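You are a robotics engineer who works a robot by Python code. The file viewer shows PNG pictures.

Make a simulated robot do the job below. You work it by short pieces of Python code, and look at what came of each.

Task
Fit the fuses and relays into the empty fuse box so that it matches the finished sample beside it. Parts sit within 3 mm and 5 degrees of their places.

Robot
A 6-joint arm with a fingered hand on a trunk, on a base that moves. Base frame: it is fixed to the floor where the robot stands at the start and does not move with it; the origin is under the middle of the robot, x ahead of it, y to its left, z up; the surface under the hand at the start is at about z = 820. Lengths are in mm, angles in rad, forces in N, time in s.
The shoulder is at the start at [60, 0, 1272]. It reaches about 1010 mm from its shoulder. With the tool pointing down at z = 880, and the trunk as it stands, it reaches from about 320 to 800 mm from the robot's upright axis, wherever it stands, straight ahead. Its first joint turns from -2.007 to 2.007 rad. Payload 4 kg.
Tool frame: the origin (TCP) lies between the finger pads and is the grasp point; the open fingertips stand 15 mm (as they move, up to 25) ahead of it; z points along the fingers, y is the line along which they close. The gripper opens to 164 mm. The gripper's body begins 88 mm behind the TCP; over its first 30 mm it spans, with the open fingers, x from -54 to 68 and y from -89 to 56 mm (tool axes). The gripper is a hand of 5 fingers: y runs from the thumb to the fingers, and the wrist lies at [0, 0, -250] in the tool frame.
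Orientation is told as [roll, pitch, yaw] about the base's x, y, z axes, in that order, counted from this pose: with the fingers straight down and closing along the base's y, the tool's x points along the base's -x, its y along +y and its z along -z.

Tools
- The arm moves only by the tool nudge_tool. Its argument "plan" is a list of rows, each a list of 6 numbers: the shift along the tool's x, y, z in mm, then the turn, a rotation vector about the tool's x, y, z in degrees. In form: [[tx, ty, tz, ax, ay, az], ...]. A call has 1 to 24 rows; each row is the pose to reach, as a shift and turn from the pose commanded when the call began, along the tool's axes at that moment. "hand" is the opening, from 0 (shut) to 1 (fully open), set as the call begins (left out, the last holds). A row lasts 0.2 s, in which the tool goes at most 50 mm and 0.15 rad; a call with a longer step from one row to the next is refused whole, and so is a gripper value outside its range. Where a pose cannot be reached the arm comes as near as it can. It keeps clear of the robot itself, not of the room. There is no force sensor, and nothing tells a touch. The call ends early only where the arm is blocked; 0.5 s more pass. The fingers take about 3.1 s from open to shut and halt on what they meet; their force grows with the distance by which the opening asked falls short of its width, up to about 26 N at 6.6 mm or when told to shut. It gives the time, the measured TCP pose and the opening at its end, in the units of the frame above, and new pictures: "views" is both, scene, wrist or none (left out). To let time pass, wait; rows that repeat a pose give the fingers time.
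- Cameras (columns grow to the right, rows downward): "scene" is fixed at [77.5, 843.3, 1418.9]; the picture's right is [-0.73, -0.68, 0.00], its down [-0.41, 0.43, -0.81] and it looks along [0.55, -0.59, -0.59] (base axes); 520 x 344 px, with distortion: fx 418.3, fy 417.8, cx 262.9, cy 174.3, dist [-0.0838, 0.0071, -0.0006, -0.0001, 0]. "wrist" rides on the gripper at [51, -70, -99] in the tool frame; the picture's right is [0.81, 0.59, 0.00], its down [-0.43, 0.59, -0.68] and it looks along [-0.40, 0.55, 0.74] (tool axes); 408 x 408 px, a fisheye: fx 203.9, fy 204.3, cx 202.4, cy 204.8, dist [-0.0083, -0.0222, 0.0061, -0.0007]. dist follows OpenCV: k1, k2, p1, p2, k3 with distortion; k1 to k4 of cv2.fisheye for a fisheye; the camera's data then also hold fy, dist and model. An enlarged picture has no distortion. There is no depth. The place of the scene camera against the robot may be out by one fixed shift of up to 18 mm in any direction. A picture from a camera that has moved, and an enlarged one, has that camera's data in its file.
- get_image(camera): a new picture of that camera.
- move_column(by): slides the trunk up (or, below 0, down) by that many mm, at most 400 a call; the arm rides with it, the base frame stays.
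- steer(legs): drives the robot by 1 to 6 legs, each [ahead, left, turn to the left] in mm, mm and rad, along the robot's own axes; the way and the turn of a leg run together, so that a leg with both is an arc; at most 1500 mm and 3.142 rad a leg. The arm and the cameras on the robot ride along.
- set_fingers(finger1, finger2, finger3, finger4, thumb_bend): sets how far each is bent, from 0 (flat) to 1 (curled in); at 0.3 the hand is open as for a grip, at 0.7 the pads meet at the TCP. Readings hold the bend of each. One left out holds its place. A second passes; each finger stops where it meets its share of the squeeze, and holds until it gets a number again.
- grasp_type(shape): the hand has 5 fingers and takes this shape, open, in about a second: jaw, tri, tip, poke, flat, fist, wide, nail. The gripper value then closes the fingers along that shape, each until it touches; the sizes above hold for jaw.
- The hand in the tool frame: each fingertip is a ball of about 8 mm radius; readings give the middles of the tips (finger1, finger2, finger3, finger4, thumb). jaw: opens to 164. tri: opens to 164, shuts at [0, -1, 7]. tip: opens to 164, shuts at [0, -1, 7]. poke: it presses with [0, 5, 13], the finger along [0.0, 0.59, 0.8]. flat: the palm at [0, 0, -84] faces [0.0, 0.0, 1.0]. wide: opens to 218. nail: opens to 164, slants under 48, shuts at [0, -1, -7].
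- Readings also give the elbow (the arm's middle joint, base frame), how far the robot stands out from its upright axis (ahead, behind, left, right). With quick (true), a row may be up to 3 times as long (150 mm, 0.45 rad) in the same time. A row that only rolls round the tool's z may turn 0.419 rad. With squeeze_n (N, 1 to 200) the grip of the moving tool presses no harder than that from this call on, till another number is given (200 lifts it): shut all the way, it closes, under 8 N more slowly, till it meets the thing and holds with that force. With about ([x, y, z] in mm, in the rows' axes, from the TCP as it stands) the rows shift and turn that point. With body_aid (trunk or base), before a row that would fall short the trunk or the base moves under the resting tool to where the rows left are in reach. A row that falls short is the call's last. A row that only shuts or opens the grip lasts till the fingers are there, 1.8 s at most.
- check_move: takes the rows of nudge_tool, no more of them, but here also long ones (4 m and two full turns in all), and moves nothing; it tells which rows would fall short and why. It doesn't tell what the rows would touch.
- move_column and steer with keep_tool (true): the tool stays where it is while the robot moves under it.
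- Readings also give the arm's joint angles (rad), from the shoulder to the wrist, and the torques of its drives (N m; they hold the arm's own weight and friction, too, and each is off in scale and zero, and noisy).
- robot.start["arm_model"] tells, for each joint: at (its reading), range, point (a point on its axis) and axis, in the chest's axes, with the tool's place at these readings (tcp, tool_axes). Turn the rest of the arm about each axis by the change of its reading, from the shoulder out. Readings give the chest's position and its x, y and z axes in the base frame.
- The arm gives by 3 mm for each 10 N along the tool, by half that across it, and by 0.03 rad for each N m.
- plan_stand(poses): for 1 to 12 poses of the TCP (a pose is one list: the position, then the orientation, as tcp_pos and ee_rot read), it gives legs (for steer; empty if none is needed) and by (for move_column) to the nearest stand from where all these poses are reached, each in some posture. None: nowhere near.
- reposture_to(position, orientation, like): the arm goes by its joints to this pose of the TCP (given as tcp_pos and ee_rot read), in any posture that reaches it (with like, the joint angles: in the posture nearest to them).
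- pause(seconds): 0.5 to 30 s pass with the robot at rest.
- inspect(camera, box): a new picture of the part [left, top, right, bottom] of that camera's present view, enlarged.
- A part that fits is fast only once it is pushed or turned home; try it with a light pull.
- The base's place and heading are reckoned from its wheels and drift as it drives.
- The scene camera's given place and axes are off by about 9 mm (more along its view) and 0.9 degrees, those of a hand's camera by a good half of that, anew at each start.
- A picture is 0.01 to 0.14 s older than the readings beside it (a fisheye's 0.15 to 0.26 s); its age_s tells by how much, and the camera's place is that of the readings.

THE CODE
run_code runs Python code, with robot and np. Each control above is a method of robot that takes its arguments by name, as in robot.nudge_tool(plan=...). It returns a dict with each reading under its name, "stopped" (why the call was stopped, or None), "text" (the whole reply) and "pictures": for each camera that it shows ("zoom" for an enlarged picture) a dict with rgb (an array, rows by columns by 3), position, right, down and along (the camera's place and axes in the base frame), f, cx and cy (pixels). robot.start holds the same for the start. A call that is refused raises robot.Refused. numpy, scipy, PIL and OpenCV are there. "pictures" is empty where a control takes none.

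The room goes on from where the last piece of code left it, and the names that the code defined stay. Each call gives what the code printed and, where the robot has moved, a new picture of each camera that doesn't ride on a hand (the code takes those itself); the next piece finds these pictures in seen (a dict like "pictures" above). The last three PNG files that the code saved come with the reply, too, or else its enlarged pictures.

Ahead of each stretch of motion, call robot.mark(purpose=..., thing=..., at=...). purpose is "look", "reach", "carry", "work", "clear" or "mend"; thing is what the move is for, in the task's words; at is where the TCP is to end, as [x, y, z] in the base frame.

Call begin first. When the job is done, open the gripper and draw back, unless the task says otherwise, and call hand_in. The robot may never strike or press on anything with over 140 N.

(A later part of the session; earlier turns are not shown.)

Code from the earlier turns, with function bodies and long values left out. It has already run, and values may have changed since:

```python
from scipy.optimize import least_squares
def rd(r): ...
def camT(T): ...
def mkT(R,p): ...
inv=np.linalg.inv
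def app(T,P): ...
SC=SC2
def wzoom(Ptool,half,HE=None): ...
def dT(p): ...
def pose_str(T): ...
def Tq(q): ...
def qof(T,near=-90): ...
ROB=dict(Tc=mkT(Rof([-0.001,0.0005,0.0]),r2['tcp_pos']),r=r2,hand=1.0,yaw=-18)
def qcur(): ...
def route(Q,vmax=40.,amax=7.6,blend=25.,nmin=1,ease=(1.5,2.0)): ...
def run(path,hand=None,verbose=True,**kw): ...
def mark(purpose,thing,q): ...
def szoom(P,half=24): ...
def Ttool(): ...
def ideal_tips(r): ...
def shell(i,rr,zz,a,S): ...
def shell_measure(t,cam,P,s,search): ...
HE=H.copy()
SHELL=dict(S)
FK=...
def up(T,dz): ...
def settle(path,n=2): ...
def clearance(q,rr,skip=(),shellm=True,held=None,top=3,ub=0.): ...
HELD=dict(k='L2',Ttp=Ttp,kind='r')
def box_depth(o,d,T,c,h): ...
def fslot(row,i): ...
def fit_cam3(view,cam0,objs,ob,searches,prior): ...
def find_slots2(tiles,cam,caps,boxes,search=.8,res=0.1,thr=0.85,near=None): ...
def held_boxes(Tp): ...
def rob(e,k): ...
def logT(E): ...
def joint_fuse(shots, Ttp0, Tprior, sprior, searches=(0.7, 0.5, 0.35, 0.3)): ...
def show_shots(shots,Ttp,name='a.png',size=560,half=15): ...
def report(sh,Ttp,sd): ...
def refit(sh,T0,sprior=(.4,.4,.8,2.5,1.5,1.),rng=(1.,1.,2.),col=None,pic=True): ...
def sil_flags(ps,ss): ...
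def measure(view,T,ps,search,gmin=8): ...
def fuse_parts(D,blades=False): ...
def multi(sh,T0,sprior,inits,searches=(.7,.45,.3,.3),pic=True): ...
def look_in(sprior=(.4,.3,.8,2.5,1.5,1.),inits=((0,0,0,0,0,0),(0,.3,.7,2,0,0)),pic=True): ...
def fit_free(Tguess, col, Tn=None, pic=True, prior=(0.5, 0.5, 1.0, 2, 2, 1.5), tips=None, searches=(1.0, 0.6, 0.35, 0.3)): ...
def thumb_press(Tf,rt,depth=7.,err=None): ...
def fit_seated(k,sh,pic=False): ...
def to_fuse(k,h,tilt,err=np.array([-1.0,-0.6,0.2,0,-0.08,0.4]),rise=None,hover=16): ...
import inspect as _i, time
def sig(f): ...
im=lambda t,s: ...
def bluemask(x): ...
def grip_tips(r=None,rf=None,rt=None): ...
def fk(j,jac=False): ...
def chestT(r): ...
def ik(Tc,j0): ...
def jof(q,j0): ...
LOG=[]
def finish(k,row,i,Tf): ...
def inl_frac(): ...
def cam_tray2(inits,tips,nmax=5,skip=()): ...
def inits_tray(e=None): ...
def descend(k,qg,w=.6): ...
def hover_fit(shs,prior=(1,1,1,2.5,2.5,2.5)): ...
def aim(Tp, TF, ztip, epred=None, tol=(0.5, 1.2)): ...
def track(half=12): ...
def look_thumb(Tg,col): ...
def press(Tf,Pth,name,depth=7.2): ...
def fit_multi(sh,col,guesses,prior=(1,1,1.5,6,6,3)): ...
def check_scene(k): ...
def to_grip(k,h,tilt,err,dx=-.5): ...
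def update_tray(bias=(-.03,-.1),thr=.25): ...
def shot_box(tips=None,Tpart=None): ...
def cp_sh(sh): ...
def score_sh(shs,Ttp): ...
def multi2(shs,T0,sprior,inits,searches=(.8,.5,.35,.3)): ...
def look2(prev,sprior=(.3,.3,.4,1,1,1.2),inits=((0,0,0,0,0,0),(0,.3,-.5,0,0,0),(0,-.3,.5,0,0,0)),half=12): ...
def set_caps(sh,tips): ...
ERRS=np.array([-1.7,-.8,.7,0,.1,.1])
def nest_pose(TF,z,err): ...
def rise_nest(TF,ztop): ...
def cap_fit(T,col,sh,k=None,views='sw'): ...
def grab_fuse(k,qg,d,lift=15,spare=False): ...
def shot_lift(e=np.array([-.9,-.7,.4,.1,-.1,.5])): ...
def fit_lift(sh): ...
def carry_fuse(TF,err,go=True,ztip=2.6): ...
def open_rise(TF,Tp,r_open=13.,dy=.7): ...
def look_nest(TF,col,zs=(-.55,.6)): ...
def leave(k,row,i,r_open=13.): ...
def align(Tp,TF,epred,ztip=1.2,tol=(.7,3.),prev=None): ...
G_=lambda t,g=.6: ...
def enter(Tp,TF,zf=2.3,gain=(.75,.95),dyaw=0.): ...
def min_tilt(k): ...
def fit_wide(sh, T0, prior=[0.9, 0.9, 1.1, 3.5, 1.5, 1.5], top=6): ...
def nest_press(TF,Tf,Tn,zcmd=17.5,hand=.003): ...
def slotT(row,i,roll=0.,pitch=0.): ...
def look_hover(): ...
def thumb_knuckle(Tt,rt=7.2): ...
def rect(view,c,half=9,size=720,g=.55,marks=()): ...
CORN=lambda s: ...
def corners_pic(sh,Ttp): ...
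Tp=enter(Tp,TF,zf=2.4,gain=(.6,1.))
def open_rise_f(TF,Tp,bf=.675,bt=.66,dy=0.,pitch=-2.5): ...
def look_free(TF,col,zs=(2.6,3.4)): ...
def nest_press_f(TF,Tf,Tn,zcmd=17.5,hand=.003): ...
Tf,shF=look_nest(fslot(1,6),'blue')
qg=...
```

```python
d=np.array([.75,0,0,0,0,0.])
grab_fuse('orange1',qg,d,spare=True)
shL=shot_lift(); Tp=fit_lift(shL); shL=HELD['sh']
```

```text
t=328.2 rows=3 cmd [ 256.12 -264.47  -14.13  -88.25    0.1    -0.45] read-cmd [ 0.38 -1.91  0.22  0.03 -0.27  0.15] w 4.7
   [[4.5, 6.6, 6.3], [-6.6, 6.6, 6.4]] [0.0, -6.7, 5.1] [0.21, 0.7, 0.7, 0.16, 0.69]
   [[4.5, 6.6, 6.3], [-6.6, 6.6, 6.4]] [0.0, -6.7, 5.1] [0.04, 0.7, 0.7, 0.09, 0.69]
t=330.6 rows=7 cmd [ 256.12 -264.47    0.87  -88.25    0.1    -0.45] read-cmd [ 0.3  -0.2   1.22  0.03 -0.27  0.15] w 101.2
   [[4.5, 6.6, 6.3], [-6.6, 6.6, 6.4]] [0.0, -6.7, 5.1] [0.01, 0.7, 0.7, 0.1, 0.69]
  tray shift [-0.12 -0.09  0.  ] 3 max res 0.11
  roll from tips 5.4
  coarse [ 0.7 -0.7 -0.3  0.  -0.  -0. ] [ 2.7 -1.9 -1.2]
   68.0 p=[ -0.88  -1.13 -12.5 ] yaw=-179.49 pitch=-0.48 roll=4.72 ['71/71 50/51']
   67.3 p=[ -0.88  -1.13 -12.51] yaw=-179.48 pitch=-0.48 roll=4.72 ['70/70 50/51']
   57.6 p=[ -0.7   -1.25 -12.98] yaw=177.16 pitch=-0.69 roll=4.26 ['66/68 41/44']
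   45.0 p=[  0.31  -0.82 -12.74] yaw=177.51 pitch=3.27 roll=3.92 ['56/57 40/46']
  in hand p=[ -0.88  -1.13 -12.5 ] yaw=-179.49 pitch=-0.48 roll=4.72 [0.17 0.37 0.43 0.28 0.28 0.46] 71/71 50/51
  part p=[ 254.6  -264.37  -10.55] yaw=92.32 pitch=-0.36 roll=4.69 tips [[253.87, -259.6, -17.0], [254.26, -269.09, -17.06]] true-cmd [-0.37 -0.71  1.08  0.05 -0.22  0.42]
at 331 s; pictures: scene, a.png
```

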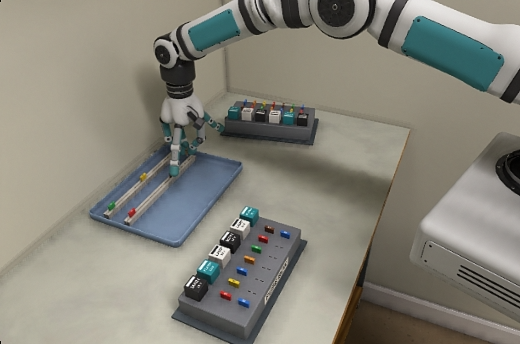

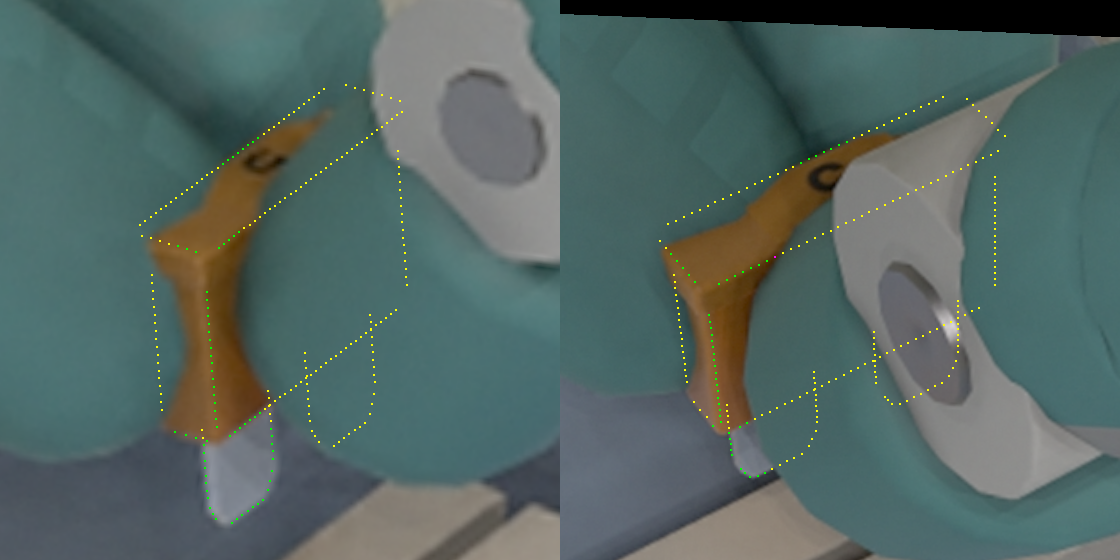

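```python
TF=slotT(1,5,-1.3,-2.5); ERRH=np.array([-1.7,-1.3,1.,0,0,.2])
carry_fuse(TF,ERRH)
def look_joint(shL,T0=None,prior=[1.,1.,1.3,2,1.5,1.8],ts=(-.7,0,.7),yws=(-1.2,1.2)):
    sh=shot_box(); T0=HELD['Ttp'].copy() if T0 is None else T0; ray=HE[:3,3]-T0[:3,3]; ray/=np.linalg.norm(ray)
    inits=[logT(inv(T0)@mkT(np.eye(3),ray*t)@T0@dT(np.array([0,0,0,0,0,yw]))) for t in ts for yw in yws]
    Tp=multi2([shL,sh],T0,prior,inits,searches=(.7,.45,.3)); show_shots([HELD['sh']],HELD['Ttp'],half=13,size=600); LOG.append(('box',qcur(),ROB['err'].copy())); return Tp
Tp=look_joint(shL)
```

```text
19 [ -80.   -54.3   20.6 -180.6   -6.    -2.2] [(-0.8, 'M1')] entered [(-3.6, 'M1'), (-2.0, 'box'), (0.3, 'blue1')] [(-3.1, 'M1'), (-0.1, 'box'), (4.0, 'blue1')] every row is in reach
Traceback (most recent call last):
  File "code208", line 3, in <module>
    carry_fuse(TF,ERRH)
    ~~~~~~~~~~^^^^^^^^^
  File "code159", line 13, in carry_fuse
    assert min(c[0] for c in cl[1:])>1.5 and tx.startswith('every')
           ^^^^^^^^^^^^^^^^^^^^^^^^^^^^^^^^^^^^^^^^^^^^^^^^^^^^^^^^
AssertionError
at 331 s; pictures: scene
```

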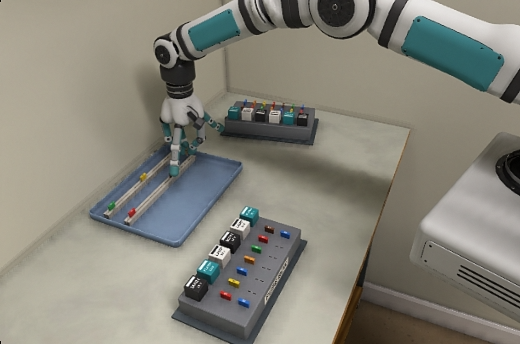

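```python
print(ROB['r']['fingertips'],ROB['r']['bend'])
def fit_tip(i,views,tip):
    rr=np.hypot(*tip[:2]); x0=np.array([rr,tip[2],np.interp(rr,FK['f']['r'],FK['f']['a'])]); x=x0.copy()
    for s in(4,2,1,.6):
        P,ss=shell(i,*x,SHELL); MS=[shell_measure(t,c,P,ss,s) for t,c in views]
        def f(y):
            P,_=shell(i,*y,SHELL); o=[(y-x0)/[4,4,6]]
            for (t,c),m in zip(views,MS):
                if not m: continue
                a,b,fr,nn,nm,di=map(np.array,zip(*m)); n=c.n(P[a])*(1-fr[:,None])+c.n(P[b])*fr[:,None]; o.append(((n-nm)*nn).sum(1)*di/0.4)
            return np.concatenate(o)
        x=least_squares(f,x,loss='soft_l1').x
    return np.round(x0,1),np.round(x,1),[len(m) for m in MS]
def spare(Tn):
    tip=np.array(ROB['r']['fingertips'][0]); x=fit_tip(0,[(wzoom(tip,40,HE),camT(HE)),(szoom(app(Tn,tip),16),camT(inv(Tn)@SC.T()))],tip)
    ub=np.interp(-x[1][0],[-123,-119,-108,-90],[-.05,0,.15,.3]); print('  spare finger',x,'bend %.2f'%ub); return ub
spare(shL['Tn'])
```

```text
[[112.0, -35.9, -10.1], [4.5, 6.6, 6.3], [-6.6, 6.6, 6.4], [-107.1, -34.4, -4.7], [0.0, -6.7, 5.1]] [0.01, 0.7, 0.7, 0.1, 0.69]
  spare finger (array([117.6, -10.1, -35.7]), array([118. , -10.6, -32.2]), [54, 48]) bend 0.01
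at 331 s; pictures: 1837_zoom.png, 1838_zoom.png
```

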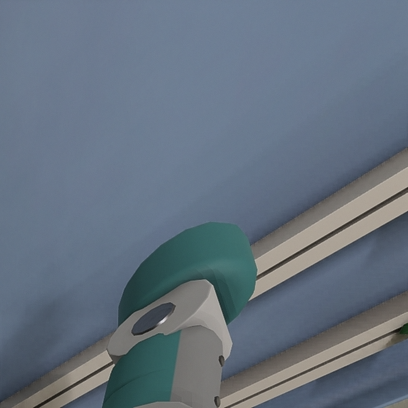

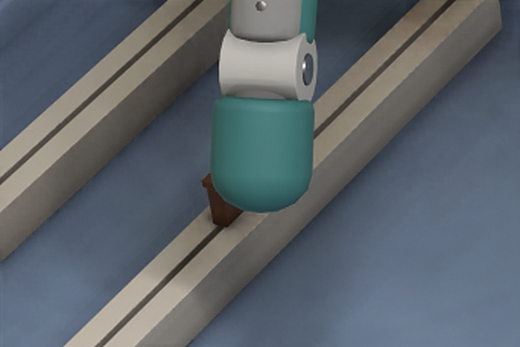

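```python
src=_i.getsource(carry_fuse).replace("ub=max(ROB['r']['bend'][0],ROB['r']['bend'][3],.03)+.03","ub=ROB['r']['bend'][0]+.03"); exec(src)
def look_joint(shL,T0=None,prior=[1.,1.,1.3,2,1.5,1.8],ts=(-.7,0,.7),yws=(-1.2,1.2)):
    sh=shot_box(); T0=HELD['Ttp'].copy() if T0 is None else T0; ray=HE[:3,3]-T0[:3,3]; ray/=np.linalg.norm(ray)
    inits=[logT(inv(T0)@mkT(np.eye(3),ray*t)@T0@dT(np.array([0,0,0,0,0,yw]))) for t in ts for yw in yws]
    Tp=multi2([shL,sh],T0,prior,inits,searches=(.7,.45,.3)); show_shots([HELD['sh']],HELD['Ttp'],half=13,size=600); LOG.append(('box',qcur(),ROB['err'].copy())); return Tp
carry_fuse(TF,ERRH)
Tp=look_joint(shL); spare(HELD['sh']['Tn']); show_shots([HELD['sh']],HELD['Ttp'],half=13,size=600)
```

```text
19 [ -80.   -54.3   20.6 -180.6   -6.    -2.2] [(4.2, 'blue1')] entered [(-2.0, 'box'), (0.3, 'blue1'), (3.3, 'M1')] [(-0.1, 'box'), (3.8, 'M1'), (4.0, 'blue1')] every row is in reach
t=334.5 rows=19 cmd [ -80.03  -54.3    20.6  -180.64   -6.02   -2.21] read-cmd [-1.13 -1.34  1.73  0.11  0.03 -0.1 ] w 101.2
[0.0, 0.7, 0.7, 0.1, 0.69] [[112.0, -35.9, -10.1], [4.5, 6.6, 6.3], [-6.6, 6.6, 6.4], [-107.1, -34.4, -4.7], [0.0, -6.7, 5.1]] [-0.675, 0.389, 0.0, 2.26, -0.232, 0.501, 2.149]
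  slots 6 ['blue2', 'orange2', 'M1', 'green1', 'red2', 'brown2'] ['20/25', '61/73', '135/150', '25/74', '73/75', '54/75', 'slot rms 0.46'] scene slots 2 [ 0.02 -0.04] hand [-1.33 -1.79  1.57  0.07  0.17  0.01]
   85.6 p=[ -0.82  -0.83 -12.8 ] yaw=-179.39 pitch=-0.51 roll=5.00 ['71/72 51/54', '14/16 49/60']
   80.5 p=[ -0.92  -1.01 -12.53] yaw=-179.37 pitch=-0.44 roll=4.92 ['68/68 42/48', '8/10 45/53']
   80.4 p=[ -0.92  -1.01 -12.53] yaw=-179.37 pitch=-0.44 roll=4.93 ['68/68 42/48', '8/10 45/53']
   79.6 p=[ -0.92  -1.02 -12.51] yaw=-179.37 pitch=-0.44 roll=4.93 ['68/68 42/47', '8/9 42/51']
  in hand p=[ -0.82  -0.83 -12.8 ] yaw=-179.39 pitch=-0.51 roll=5.00 [0.18 0.4  0.47 0.26 0.21 0.36] 14/16 49/60
  part p=[-80.05 -56.58   9.38] yaw=0.18 pitch=-2.66 roll=-0.83 tips [[-75.01, -56.66, 3.1], [-84.5, -56.69, 2.66]] true-cmd [-1.33 -1.8   1.56  0.05  0.19  0.05]
  spare finger (array([117.6, -10.1, -35.7]), array([117.9, -10.7, -31.9]), [53, 43]) bend 0.01
at 335 s; pictures: scene, a.png
```

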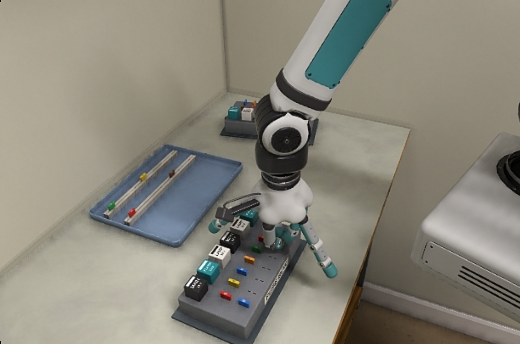

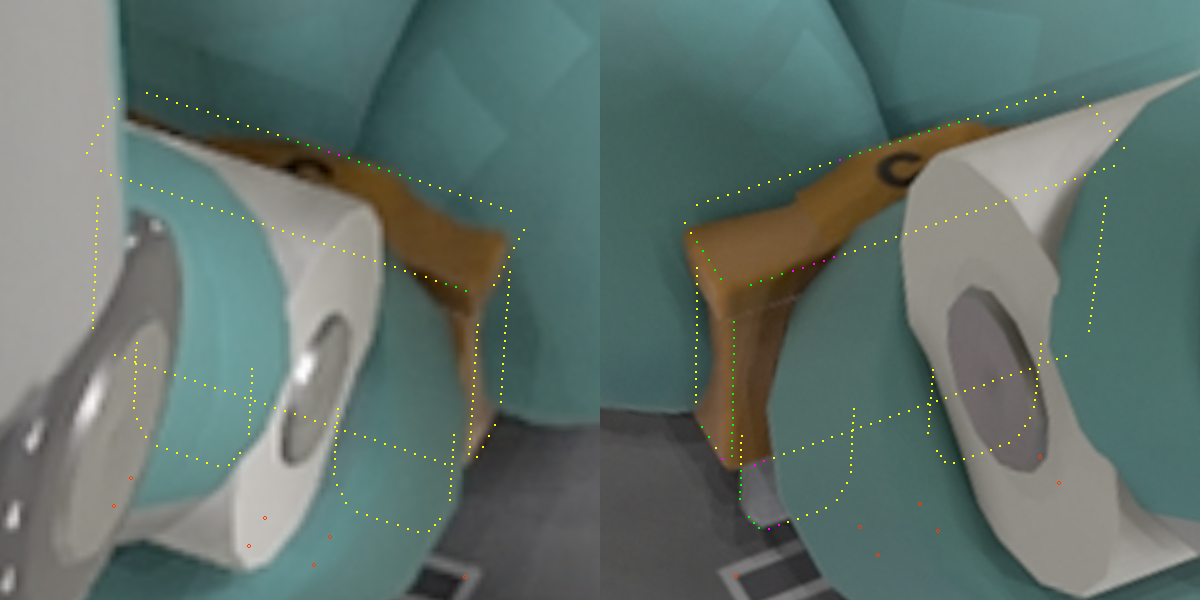

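```python
def slide(t):
    T0=HELD['Ttp']; ray=HE[:3,3]-T0[:3,3]; ray/=np.linalg.norm(ray); HELD['Ttp']=mkT(np.eye(3),ray*t)@T0; Tp=HELD['sh']['Tn']@HELD['Ttp']
    print('  in hand',np.round(HELD['Ttp'][:3,3],2),pose_str(Tp),'tips',np.round(app(Tp,[[4.75,0,-6.5],[-4.75,0,-6.5]]),2).tolist()); return Tp
Tp=slide(.8); shL=HELD['shs'][0]
def align2(Tp,TF,epred,ztip=1.5):
    qn=aim(Tp,TF,ztip,epred,tol=(1.,3.)); print(np.round(qn-qcur(),2))
    run(settle(route([qcur(),qn],vmax=5,ease=(1,1),nmin=2),4)); ROB['err'][:3]=epred
    Tp=look_joint(shL,ts=(0,),yws=(-1,0,1),prior=[.5,.5,.6,2,1.5,1.8]); return Tp,corners_pic(HELD['sh'],HELD['Ttp'])
Tp,RC=align2(Tp,TF,[-1.2,-1.4,1.2])
```

```text
in hand [ 1.08 -1.26 12.18] p=[-79.81 -56.09   9.97] yaw=0.18 pitch=-2.66 roll=-0.83 tips [[-74.76, -56.17, 3.69], [-84.25, -56.2, 3.25]]
[-0.69 -0.18 -1.62  0.    0.    0.  ]
t=335.8 rows=6 cmd [ -80.72  -54.48   18.98 -180.64   -6.02   -2.21] read-cmd [-1.79 -1.46  0.25  0.11  0.03 -0.1 ] w 101.2
  slots 6 ['blue2', 'orange2', 'green1', 'M1', 'red2', 'brown2'] ['19/25', '69/73', '33/74', '140/147', '70/75', '54/75', 'slot rms 0.26'] scene slots 2 [ 0.02 -0.04] hand [-1.65 -1.42  0.99  0.07  0.19 -0.05]
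   83.3 p=[ -0.98  -1.18 -12.28] yaw=-179.39 pitch=-0.44 roll=5.03 ['71/71 42/52', '9/11 48/55']
   83.1 p=[ -0.98  -1.19 -12.28] yaw=-179.40 pitch=-0.43 roll=5.02 ['71/71 41/51', '10/12 48/55']
   81.2 p=[ -0.97  -1.17 -12.29] yaw=-179.42 pitch=-0.45 roll=5.02 ['71/71 40/50', '10/12 46/54']
  in hand p=[ -0.98  -1.18 -12.28] yaw=-179.39 pitch=-0.44 roll=5.03 [0.13 0.28 0.33 0.23 0.21 0.36] 9/11 48/55
  part p=[-80.9  -55.98   7.67] yaw=0.19 pitch=-2.68 roll=-0.80 tips [[-75.85, -56.06, 1.4], [-85.34, -56.09, 0.95]] true-cmd [-1.66 -1.43  0.98  0.05  0.2  -0.04]
vs {'A': [385, 176], 'B': [383, 217], 'C': [356, 477], 'E': [322, 422], 'F': [315, 553], 'G': [283, 586], 'H': [409, 380]}
vw {'A': [368, 167], 'B': [364, 211], 'C': [353, 476], 'E': [384, 422], 'F': [374, 547], 'G': [399, 578], 'H': [299, 378]}
at 336 s; pictures: scene, a.png
```

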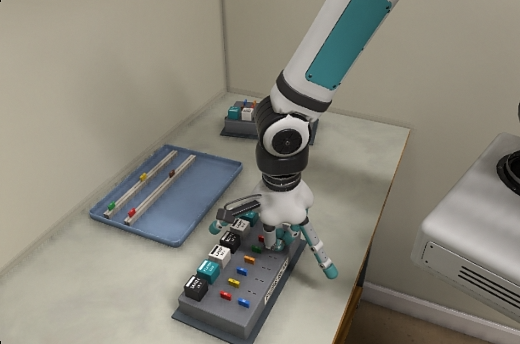

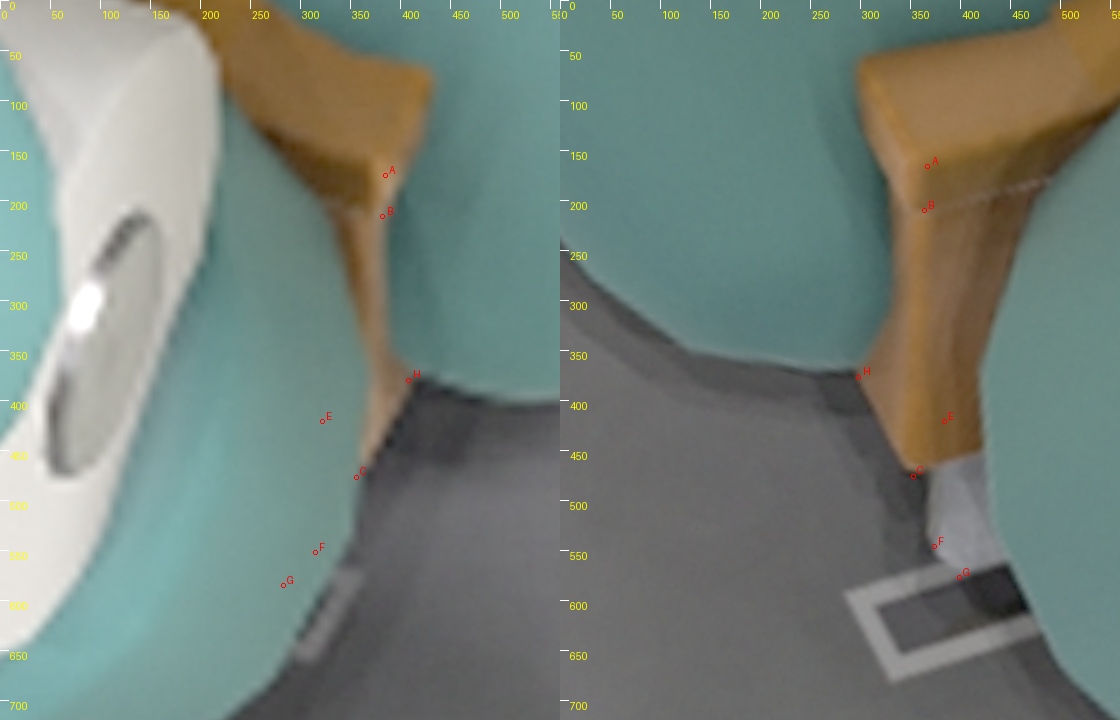

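```python
Tp=enter(Tp,TF,zf=2.6,gain=(1.,1.))
```

```text
[0.6  0.07] -8.27
t=337.7 rows=9 cmd [ -80.12  -54.43   10.71 -180.64   -6.02   -2.21] read-cmd [-1.26 -0.93  2.72  0.17  0.04 -0.1 ] w 101.2
[[112.0, -35.9, -10.1], [4.5, 6.6, 6.3], [-6.6, 6.6, 6.4], [-107.1, -34.4, -4.7], [-1.1, -5.8, 4.9]] [3.09, -16.59, -0.61, -5.12, 0.08, 0.12, -0.18]
  slots 6 ['blue2', 'orange2', 'green1', 'M1', 'red2', 'brown2'] ['21/25', '73/73', '32/74', '141/149', '70/75', '51/75', 'slot rms 0.47'] scene slots 2 [ 0.04 -0.03] hand [-1.57 -1.5   4.08  0.13  0.22 -0.05]
   31.2 p=[ -0.92  -1.04 -11.96] yaw=-179.42 pitch=-0.13 roll=6.65 ['12/12 43/46']
   31.0 p=[ -0.92  -1.04 -11.96] yaw=-179.42 pitch=-0.13 roll=6.65 ['12/12 43/46']
  in hand p=[ -0.92  -1.04 -11.96] yaw=-179.42 pitch=-0.13 roll=6.65 [0.11 0.24 0.26 0.48 0.42 0.43] 12/12 43/46
  part p=[-80.32 -56.11   2.81] yaw=0.18 pitch=-2.38 roll=0.86 tips [[-75.3, -56.0, -3.49], [-84.8, -56.03, -3.88]] true-cmd [-1.6  -1.5   4.06  0.11  0.23 -0.05]
at 338 s; pictures: scene, a.png
```

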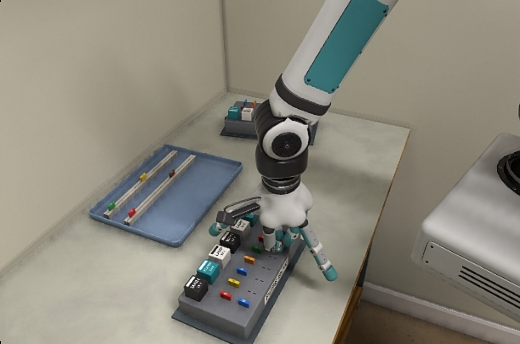

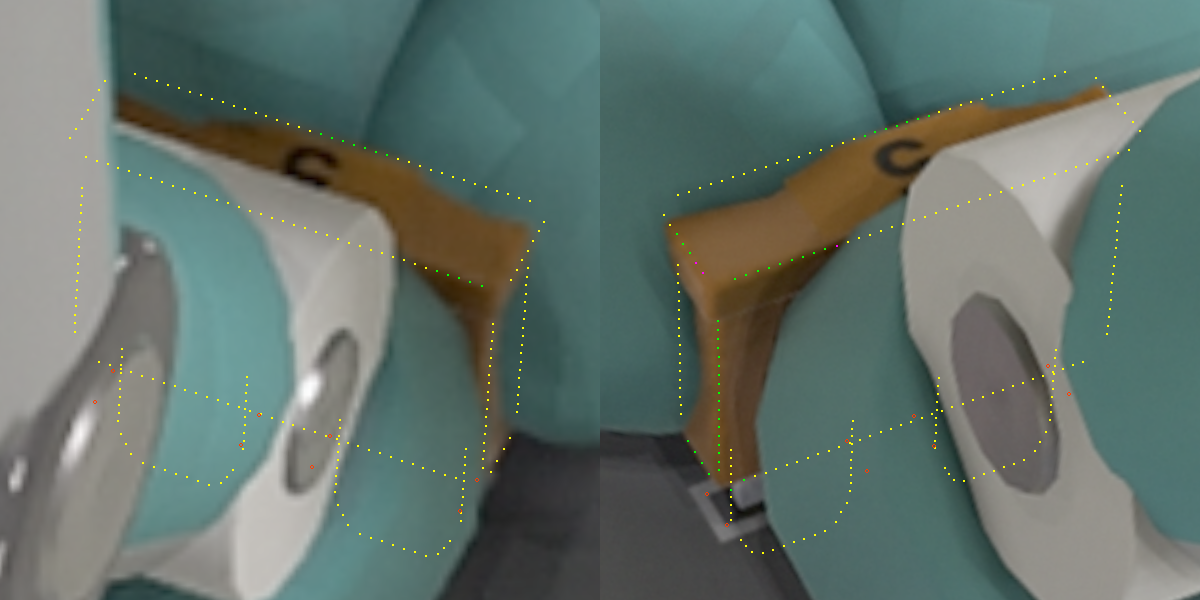

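```python
if open_rise_f(fslot(1,5),Tp,bf=.674):
    Tf,shF=look_free(fslot(1,5),'orange',zs=(2.6,3.3))
```

```text
t=338.3 rows=2 cmd [ -80.12  -54.43   14.09 -180.64   -6.02   -2.21] read-cmd [-1.32 -1.12 -0.26  0.17  0.04 -0.1 ] w 101.2
   [[112.0, -35.9, -10.1], [8.7, 11.6, 5.2], [-8.7, 11.4, 5.6], [-108.1, -35.8, -7.4], [0.6, -8.9, 6.6]] [0.0, 0.67, 0.67, 0.09, 0.69]
t=341.7 rows=8 cmd [ -78.67  -56.2    30.17 -180.64   -0.23   -2.45] read-cmd [-1.8  -1.56  1.56 -0.   -0.2   0.16] w 99.6
   [[112.0, -35.9, -10.1], [8.7, 11.6, 5.2], [-8.7, 11.4, 5.6], [-112.4, -36.2, -10.2], [0.4, -15.2, 7.4]] [0.0, 0.67, 0.67, 0.0, 0.66]
  slots 6 ['blue2', 'orange2', 'green1', 'M1', 'red2', 'brown2'] ['42/46', '46/65', '47/73', '130/147', '74/74', '62/75', 'slot rms 0.50'] scene slots 2 [ 0.02 -0.03] hand [-1.82 -1.9   1.15  0.03 -0.   -0.03]
   146 p=[-80.18 -56.18   3.  ] yaw=0.40 pitch=-1.26 roll=-0.46 [69, 78] [69, 77]
   145 p=[-80.18 -56.18   3.  ] yaw=0.41 pitch=-1.28 roll=-0.49 [69, 78] [69, 76]
   144 p=[-80.17 -56.18   3.02] yaw=0.44 pitch=-1.37 roll=-0.56 [69, 76] [69, 75]
   144 p=[-80.17 -56.18   3.02] yaw=0.42 pitch=-1.36 roll=-0.56 [69, 75] [69, 75]
at 342 s; pictures: scene, a.png
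```

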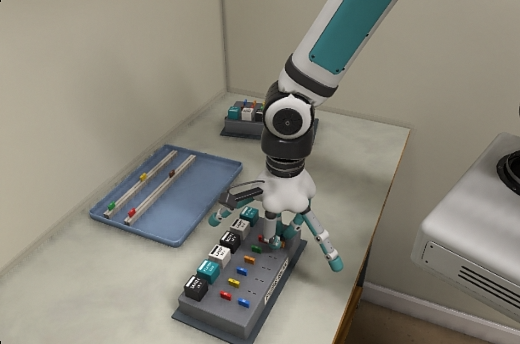

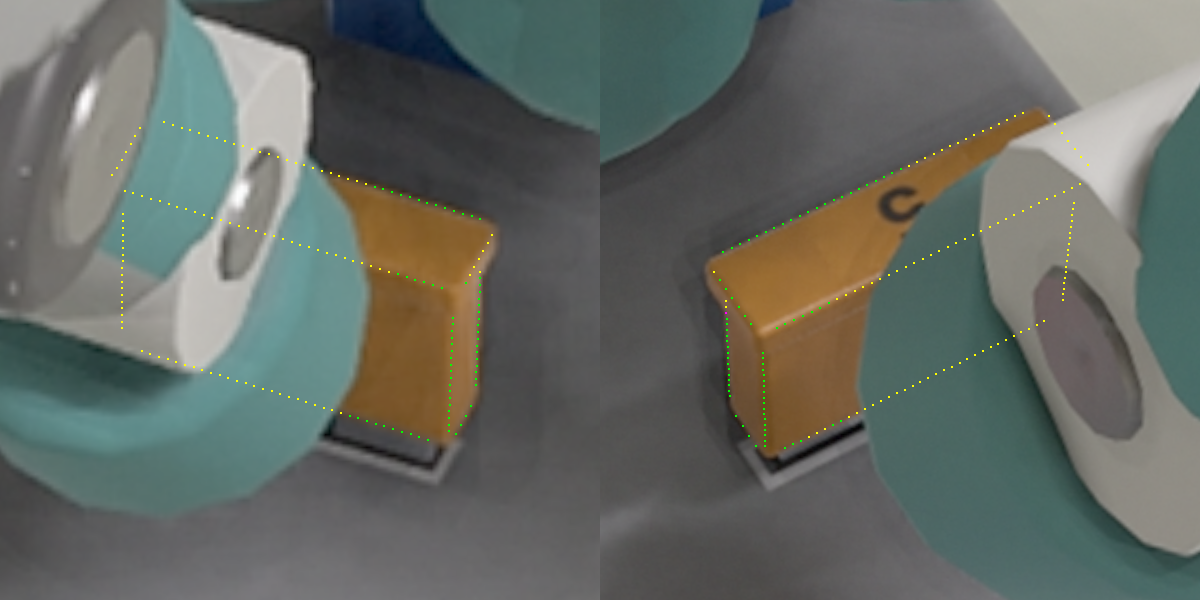

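```python
exec(_i.getsource(nest_press_f).replace("[0,-1.6,7]","[0,-.9,7]")); exec(_i.getsource(open_rise_f).replace("[0,-1.6,7]","[0,-.7,7]"))
nest_press_f(fslot(1,5),Tf,shF['Tn'])
Tf,shF=look_nest(fslot(1,5),'orange'); print(clearance(qof(shF['Tn'],-180),8,ub=max(ROB['r']['bend'][0],.02)))
```

```text
t=343.6 rows=7 cmd [ -78.53  -55.25   17.5  -180.64   -0.23   -2.45] read-cmd [-0.18 -1.92  5.33 -0.06 -0.21 -0.18] w 0.1
   [0.15 0.95] [[102.3, -33.8, -2.0], [4.5, 6.0, 10.4], [-7.5, 6.1, 7.7], [-103.3, -33.1, -2.4], [-0.6, -4.2, 5.4]] [0.13, 0.67, 0.69, 0.13, 0.7] [2.1, -14.56, -0.87, -4.09, 0.18, 0.09, -0.15]
  slots 6 ['blue2', 'orange2', 'green1', 'M1', 'red2', 'brown2'] ['25/29', '58/70', '43/76', '126/146', '72/74', '56/75', 'slot rms 0.57'] scene slots 2 [ 0.02 -0.02] hand [-1.21 -1.85  5.8   0.01  0.02 -0.16]
  hand z 23.30
   98 p=[-80.15 -55.86  -0.57] yaw=-0.57 pitch=1.10 roll=-3.10 [57, 41] [57, 41]
   97 p=[-80.15 -55.83  -0.54] yaw=-0.56 pitch=1.07 roll=-2.71 [57, 40] [57, 40]
[(2.9, 'blue1'), (4.0, 'M1'), (5.5, 'box')]
at 344 s; pictures: scene, a.png
```

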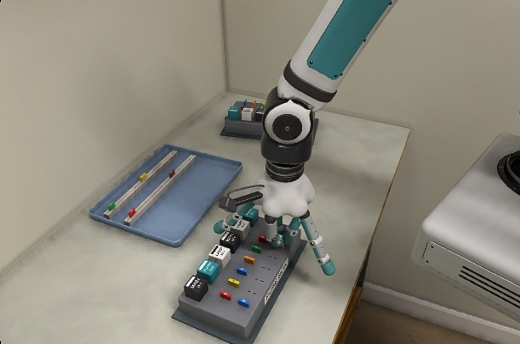

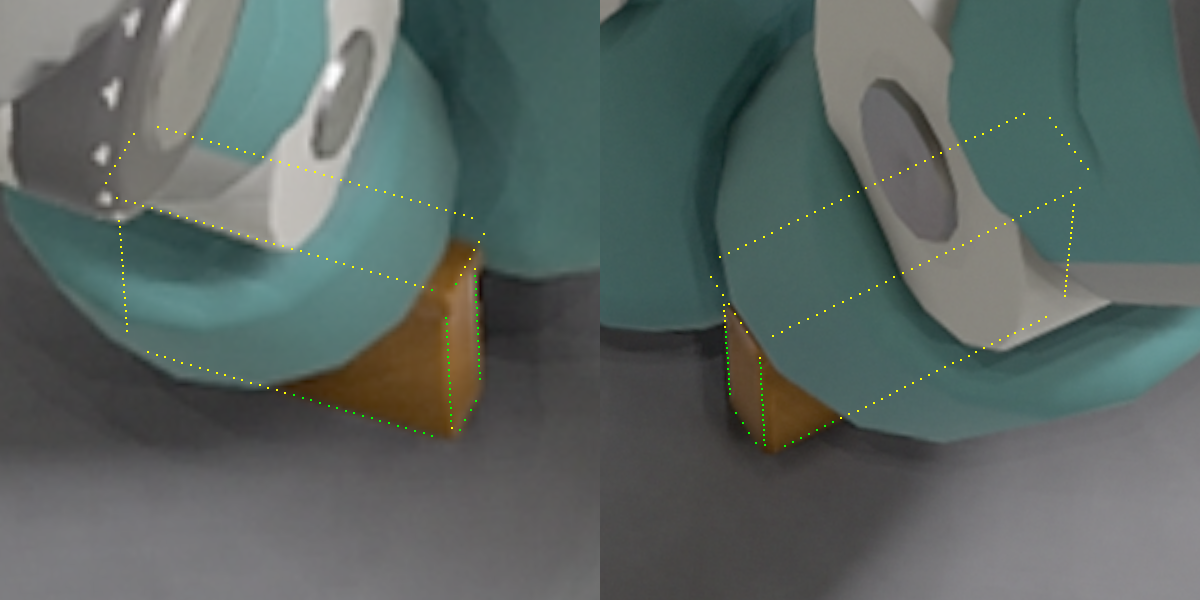

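```python
if leave('orange1',1,5):
    ROB['err']=ERRS.copy(); update_tray(); qg,d=to_grip('yellow1',9.5,2.5,np.array([-.1,-.9,.1,0,-.1,.5]),dx=-.3)
    for ub in(.1,.2): print(clearance(qg,8,ub=ub,skip=('yellow1','rail2')))
```

```text
t=345.3 rows=6 cmd [ -78.53  -55.25   52.   -180.64   -0.23   -2.45] read-cmd [-1.99 -1.97 -0.67 -0.06 -0.2   0.1 ] w 10.8
  slots 6 ['blue2', 'orange2', 'green1', 'M1', 'yellow2', 'red2'] ['21/25', '57/65', '41/73', '117/150', '57/70', '74/74', 'slot rms 0.66'] scene slots 2 [ 0.01 -0.02] hand [-1.5  -2.19  1.    0.01 -0.01 -0.02]
   orange top [-80.3  -56.02  11.59] p=[-80.11 -56.2   -0.68] yaw=0.43 pitch=-0.84 roll=-0.82 [134, 76] [134, 76] [0.04 0.05 0.05]
   green1 top [-47.86 -28.1   11.94] p=[-47.95 -28.03  -0.33] yaw=-0.32 pitch=0.40 roll=0.32 [131] [131] [0.14 0.26 0.29]
   red2 top [-48.04 -56.04  11.71] p=[-48.   -55.96  -0.56] yaw=0.37 pitch=-0.20 roll=0.39 [118] [117] [0.13 0.26 0.29]
   brown2 top [-48.   -84.    11.75] p=[-48.   -84.    -0.52] yaw=0.00 pitch=0.00 roll=0.00 [0] [0] [0.3 0.3 1.5]
   blue1 top [-80.04 -83.99  11.76] p=[-80.05 -84.01  -0.51] yaw=-0.32 pitch=0.05 roll=-0.13 [69] [69] [0.13 0.27 0.3 ]
  SEATED
  tray shift [-0.11 -0.04 -0.  ] 4 max res 0.25
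   yellow1 in place [-0.14 -0.12  0.  ] [90] [87]
19 [(10.5, 'yellow1'), (11.7, 'F1')] [(0.7, 'rail2'), (3.2, 'yellow1'), (10.8, 'red3')] every row is in reach
t=350.1 rows=19 cmd [ 307.34 -148.87  -13.99  -88.25    0.18   -3.  ] read-cmd [-1.51 -0.75  1.37 -0.03  0.08 -0.04] w 17.9
   [[112.0, -36.2, -10.9], [10.1, 13.1, 7.0], [-10.9, 13.9, 5.6], [-112.2, -36.5, -11.0], [0.3, -16.0, 6.1]] [-0.339, 1.396, 0.0, 0.471, 0.002, 1.218, -0.005]
   ['yellow1', 'brown1'] ['68/69', '51/56', '155/155', '125/125'] 0.99 1 true-cmd [ 0.25 -1.62  0.64 -0.08 -0.14  0.08]
   yellow1 in place [-0.02 -0.15 -0.  ] [71] [69]
  off the planned grip [ 0.35 -0.72  0.54 -0.08 -0.04 -0.42]
[(10.6, 'red3'), (11.9, 'table'), (13.6, 'rail1')]
[(10.1, 'rail1'), (11.9, 'table'), (12.4, 'red3')]
at 350 s; pictures: scene, a.png
```

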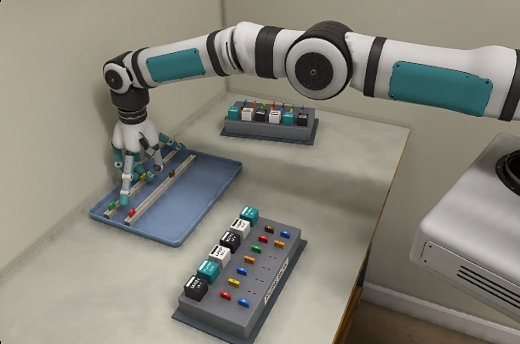

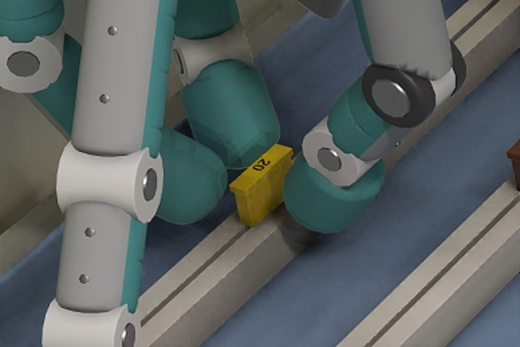

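```python
d=np.array([0,0,.8,0,0,0.])
grab_fuse('yellow1',qg,d,spare=True)
shL=shot_lift(); Tp=fit_lift(shL); shL=HELD['sh']; print(ROB['r']['fingertips'][0])
```

```text
t=352.0 rows=3 cmd [ 307.34 -148.87  -14.63  -88.25    0.18   -3.  ] read-cmd [-1.39 -0.68 -0.89  0.03  0.02  0.02] w 1.2
   [[4.9, 5.6, 7.0], [-6.0, 6.4, 7.1]] [-0.5, -6.7, 6.1] [0.19, 0.7, 0.7, 0.2, 0.69]
   [[4.9, 5.6, 7.0], [-6.0, 6.4, 7.1]] [-0.5, -6.7, 6.1] [0.04, 0.7, 0.7, 0.02, 0.69]
t=354.4 rows=7 cmd [ 307.34 -148.87    0.37  -88.25    0.18   -3.  ] read-cmd [-1.32 -0.81 -0.79  0.03  0.02  0.02] w 101.2
   [[4.9, 5.6, 7.0], [-6.0, 6.4, 7.1]] [-0.5, -6.7, 6.1] [0.02, 0.7, 0.7, 0.0, 0.69]
  tray shift [-0.41 -0.1  -0.  ] 3 max res 0.31
  roll from tips 4.3
  coarse [-1.  -0.7 -2.   0.   0.  -0. ] [-0.3 -1.   0.4]
   40.4 p=[  0.5   -1.89 -13.09] yaw=-179.27 pitch=1.02 roll=2.64 ['46/46 25/27']
   40.4 p=[  0.5   -1.89 -13.09] yaw=-179.26 pitch=1.02 roll=2.64 ['46/46 25/27']
   40.4 p=[  0.5   -1.89 -13.09] yaw=-179.26 pitch=1.02 roll=2.64 ['46/46 25/27']
   40.4 p=[  0.5   -1.89 -13.09] yaw=-179.27 pitch=1.02 roll=2.64 ['46/46 25/27']
  in hand p=[  0.5   -1.89 -13.09] yaw=-179.27 pitch=1.02 roll=2.64 [0.19 0.4  0.49 0.4  0.33 0.57] 46/46 25/27
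  part p=[ 304.96 -150.31  -12.39] yaw=92.48 pitch=0.91 roll=-0.07 tips [[304.77, -145.67, -18.97], [305.18, -155.16, -18.82]] true-cmd [-1.13 -0.94  0.41  0.04  0.05  0.29]
[111.1, -36.8, -9.4]
at 354 s; pictures: scene, a.png
```

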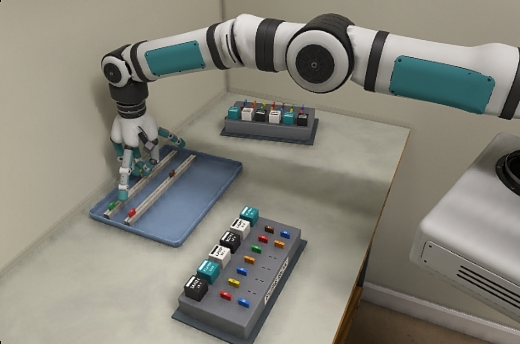

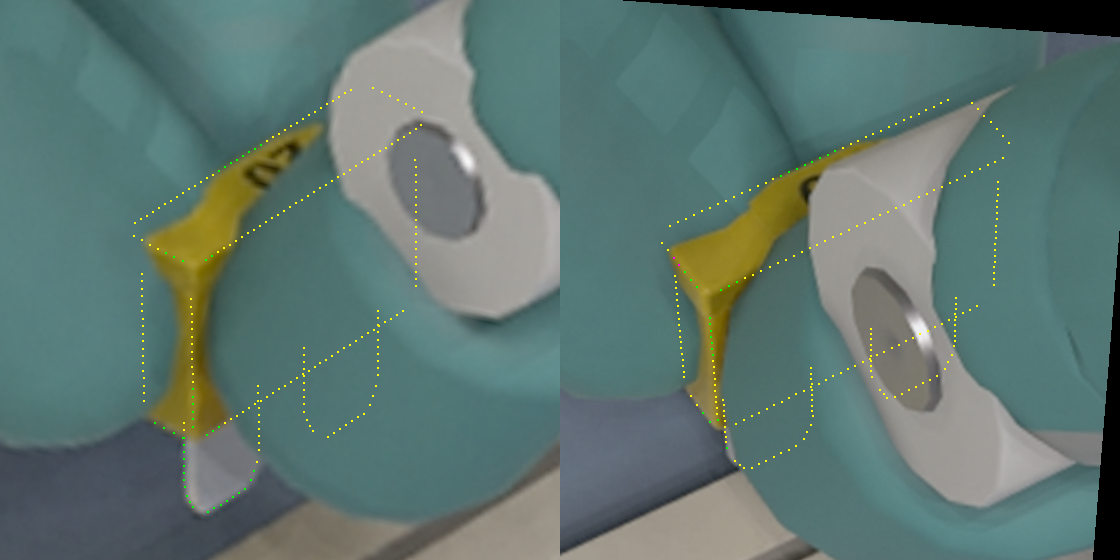

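```python
TF=slotT(1,4,-2.6,-1.6); ERRH=np.array([-1.6,-1.5,1.2,0,0,.1])
src=carry_fuse; carry_fuse(TF,ERRH)
Tp=look_joint(shL)
```

```text
19 [ -78.8  -26.8   21.1 -180.7   -5.2   -2.7] [(3.8, 'orange1')] entered [(-1.1, 'box'), (0.2, 'orange1'), (3.6, 'red2')] [(0.7, 'box'), (3.8, 'orange1'), (5.4, 'L2')] every row is in reach
t=359.0 rows=19 cmd [ -78.78  -26.78   21.11 -180.72   -5.24   -2.72] read-cmd [-2.76 -1.52  0.42  0.31 -0.11 -0.06] w 101.2
[0.02, 0.7, 0.7, 0.0, 0.69] [[111.1, -36.8, -9.4], [4.9, 5.6, 7.0], [-6.1, 4.9, 6.4], [-112.3, -37.5, -11.3], [-0.5, -6.7, 6.1]] [-0.733, 0.405, 0.0, 2.236, -0.215, 0.503, 2.185]
  slots 6 ['yellow2', 'blue2', 'blue3', 'orange2', 'green1', 'L2'] ['21/25', '65/73', '48/87', '61/74', '30/75', '149/154', 'slot rms 0.49'] scene slots 2 [ 0.01 -0.05] hand [-2.93 -1.52  1.68  0.27  0.12  0.19]
   42.8 p=[  0.84  -1.29 -14.16] yaw=179.60 pitch=0.70 roll=2.83 ['40/40 23/26', '7/8 25/27']
   41.1 p=[  0.66  -1.56 -13.67] yaw=179.88 pitch=0.72 roll=3.00 ['40/40 25/27', '4/6 28/31']
   35.2 p=[ -0.09  -3.09 -11.53] yaw=179.74 pitch=0.86 roll=2.51 ['47/51 35/43', '15/27 27/43']
   32.3 p=[ -0.11  -3.13 -11.48] yaw=179.66 pitch=0.91 roll=2.51 ['47/51 35/43', '15/25 26/43']
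  in hand p=[  0.84  -1.29 -14.16] yaw=179.60 pitch=0.70 roll=2.83 [0.1  0.22 0.27 0.36 0.26 0.48] 7/8 25/27
  part p=[-81.93 -28.27   8.51] yaw=-0.81 pitch=-1.89 roll=-2.23 tips [[-76.97, -28.59, 2.17], [-86.46, -28.46, 1.86]] true-cmd [-2.94 -1.53  1.64  0.26  0.14  0.2 ]
at 359 s; pictures: scene, a.png
```

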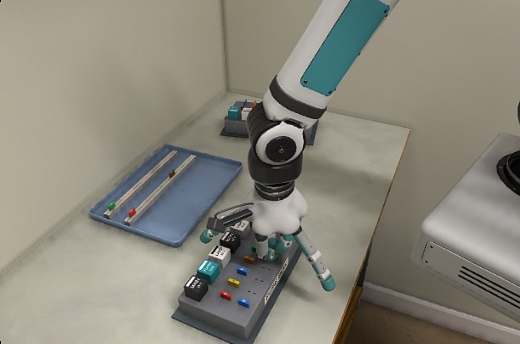

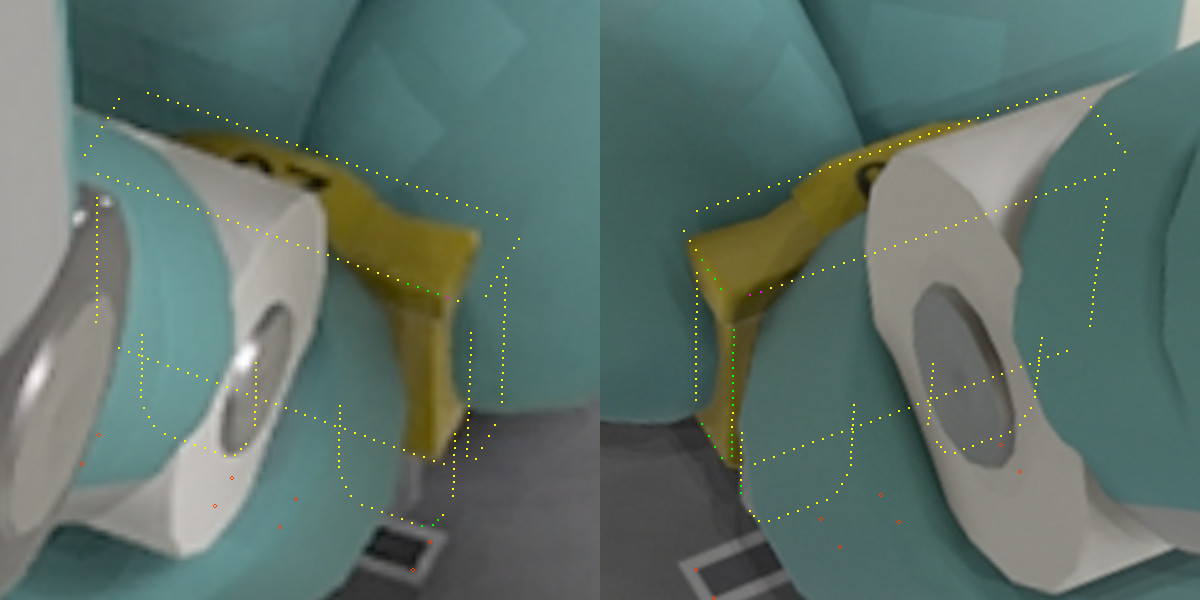

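```python
Tp=slide(1.7); shL=HELD['shs'][0]
def align2(Tp,TF,epred,ztip=1.5):
    qn=aim(Tp,TF,ztip,epred,tol=(1.,3.)); print(np.round(qn-qcur(),2))
    run(settle(route([qcur(),qn],vmax=5,ease=(1,1),nmin=2),4)); ROB['err'][:3]=epred
    Tp=look_joint(shL,ts=(-.6,0,.6,1.2),yws=(-.8,.8),prior=[.7,.7,.9,2,1.5,1.8]); return Tp,corners_pic(HELD['sh'],HELD['Ttp'])
Tp,RC=align2(Tp,TF,[-1.6,-1.4,1.2],ztip=1.6)
```

```text
in hand [-0.27 -2.18 12.82] p=[-81.4  -27.27   9.78] yaw=-0.81 pitch=-1.89 roll=-2.23 tips [[-76.44, -27.6, 3.45], [-85.94, -27.46, 3.13]]
[-0.19 -0.52 -1.25  0.    0.    0.  ]
t=360.3 rows=6 cmd [ -78.97  -27.3    19.86 -180.72   -5.24   -2.72] read-cmd [-0.48 -0.41  0.17  0.31  0.18 -0.12] w 101.2
  slots 6 ['yellow2', 'blue2', 'blue3', 'orange2', 'green1', 'L2'] ['21/25', '64/73', '41/86', '73/74', '34/75', '153/154', 'slot rms 0.66'] scene slots 2 [ 0.01 -0.03] hand [-1.42 -1.43  0.79  0.25  0.29  0.17]
   61.5 p=[  0.49  -1.79 -13.19] yaw=-179.01 pitch=0.85 roll=3.07 ['47/47 34/36', '28/28 25/33']
   57.5 p=[  0.47  -1.81 -13.17] yaw=-178.82 pitch=0.80 roll=3.12 ['46/46 29/31', '26/30 21/27']
   57.3 p=[  0.46  -1.81 -13.11] yaw=-178.77 pitch=0.82 roll=2.98 ['46/46 29/35', '27/30 23/31']
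   55.5 p=[  0.47  -1.82 -13.18] yaw=-178.81 pitch=0.87 roll=3.06 ['43/43 25/27', '24/26 20/23']
  in hand p=[  0.49  -1.79 -13.19] yaw=-179.01 pitch=0.85 roll=3.07 [0.04 0.08 0.1  0.32 0.23 0.4 ] 28/28 25/33
  part p=[-80.27 -28.08   7.41] yaw=0.54 pitch=-1.59 roll=-1.95 tips [[-75.34, -28.26, 1.04], [-84.83, -28.35, 0.78]] true-cmd [-1.4  -1.42  0.85  0.25  0.25  0.23]
vs {'A': [375, 187], 'B': [374, 226], 'C': [359, 475], 'E': [327, 417], 'F': [324, 543], 'G': [294, 574], 'H': [414, 374]}
vw {'A': [366, 182], 'B': [363, 224], 'C': [355, 472], 'E': [384, 415], 'F': [376, 533], 'G': [401, 562], 'H': [298, 371]}
at 360 s; pictures: scene, a.png
```

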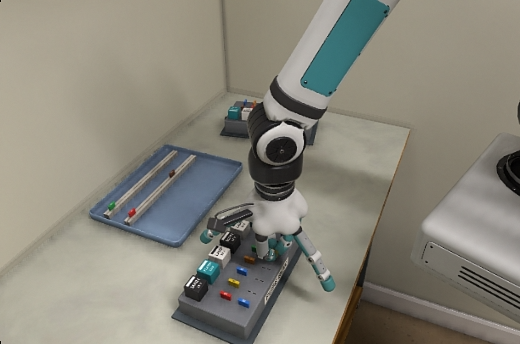

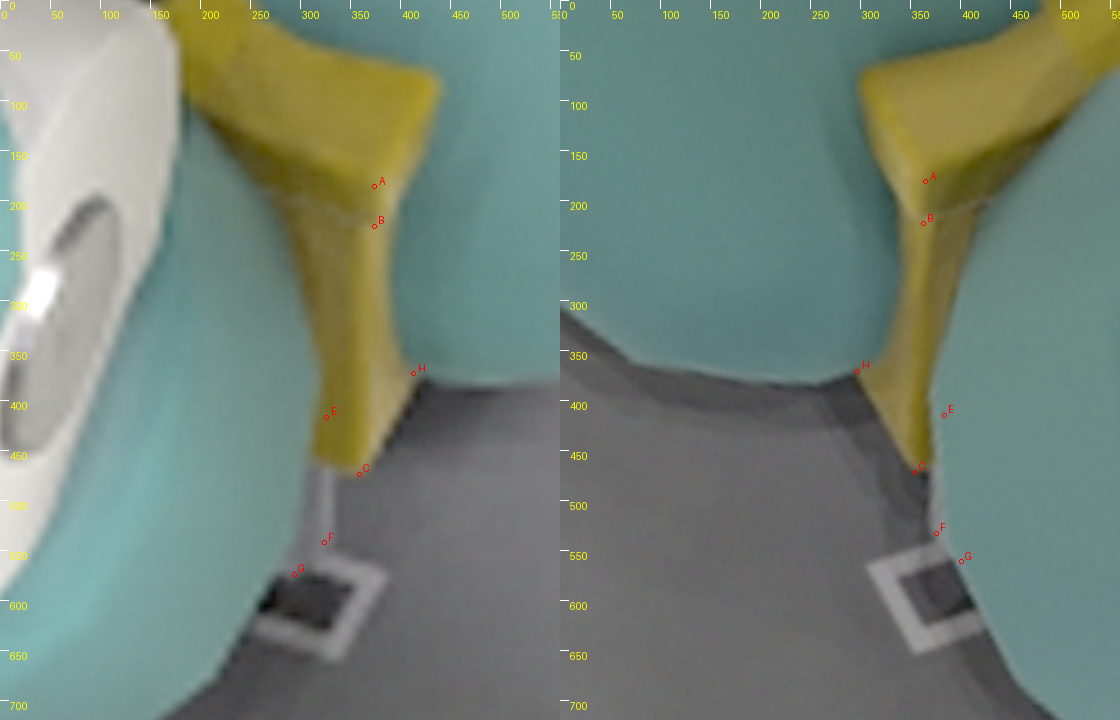

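```python
Tp=enter(Tp,TF,zf=2.3,gain=(1.,1.))
```

```text
[0.08 0.3 ] -8.31
t=362.2 rows=9 cmd [ -78.89  -27.07   11.55 -180.72   -5.24   -2.72] read-cmd [-1.49  0.4   3.77  0.36 -0.22 -0.12] w 101.2
[[111.1, -36.8, -9.4], [4.9, 5.6, 7.0], [-6.1, 4.9, 6.4], [-112.3, -37.5, -11.3], [-0.5, -6.7, 6.1]] [1.56, -17.18, -0.91, -5.8, 0.18, -0.09, -0.13]
  slots 6 ['yellow2', 'blue2', 'orange2', 'blue3', 'green1', 'L2'] ['25/29', '65/78', '78/79', '51/88', '24/75', '139/154', 'slot rms 0.49'] scene slots 2 [0.03 0.03] hand [-1.02 -1.13  4.24  0.25  0.19  0.04]
   21.7 p=[  0.58  -1.63 -12.66] yaw=-179.18 pitch=1.29 roll=4.70 ['18/18 28/29']
   21.2 p=[  0.59  -1.67 -12.64] yaw=-179.17 pitch=1.30 roll=4.86 ['19/19 25/26']
  in hand p=[  0.58  -1.63 -12.66] yaw=-179.18 pitch=1.29 roll=4.70 [0.05 0.16 0.12 0.72 0.45 0.44] 18/18 28/29
  part p=[-79.9  -27.69   3.02] yaw=0.34 pitch=-1.31 roll=-0.36 tips [[-75.0, -27.7, -3.37], [-84.5, -27.76, -3.59]] true-cmd [-1.02 -1.13  4.23  0.24  0.2   0.09]
at 362 s; pictures: scene, a.png
```

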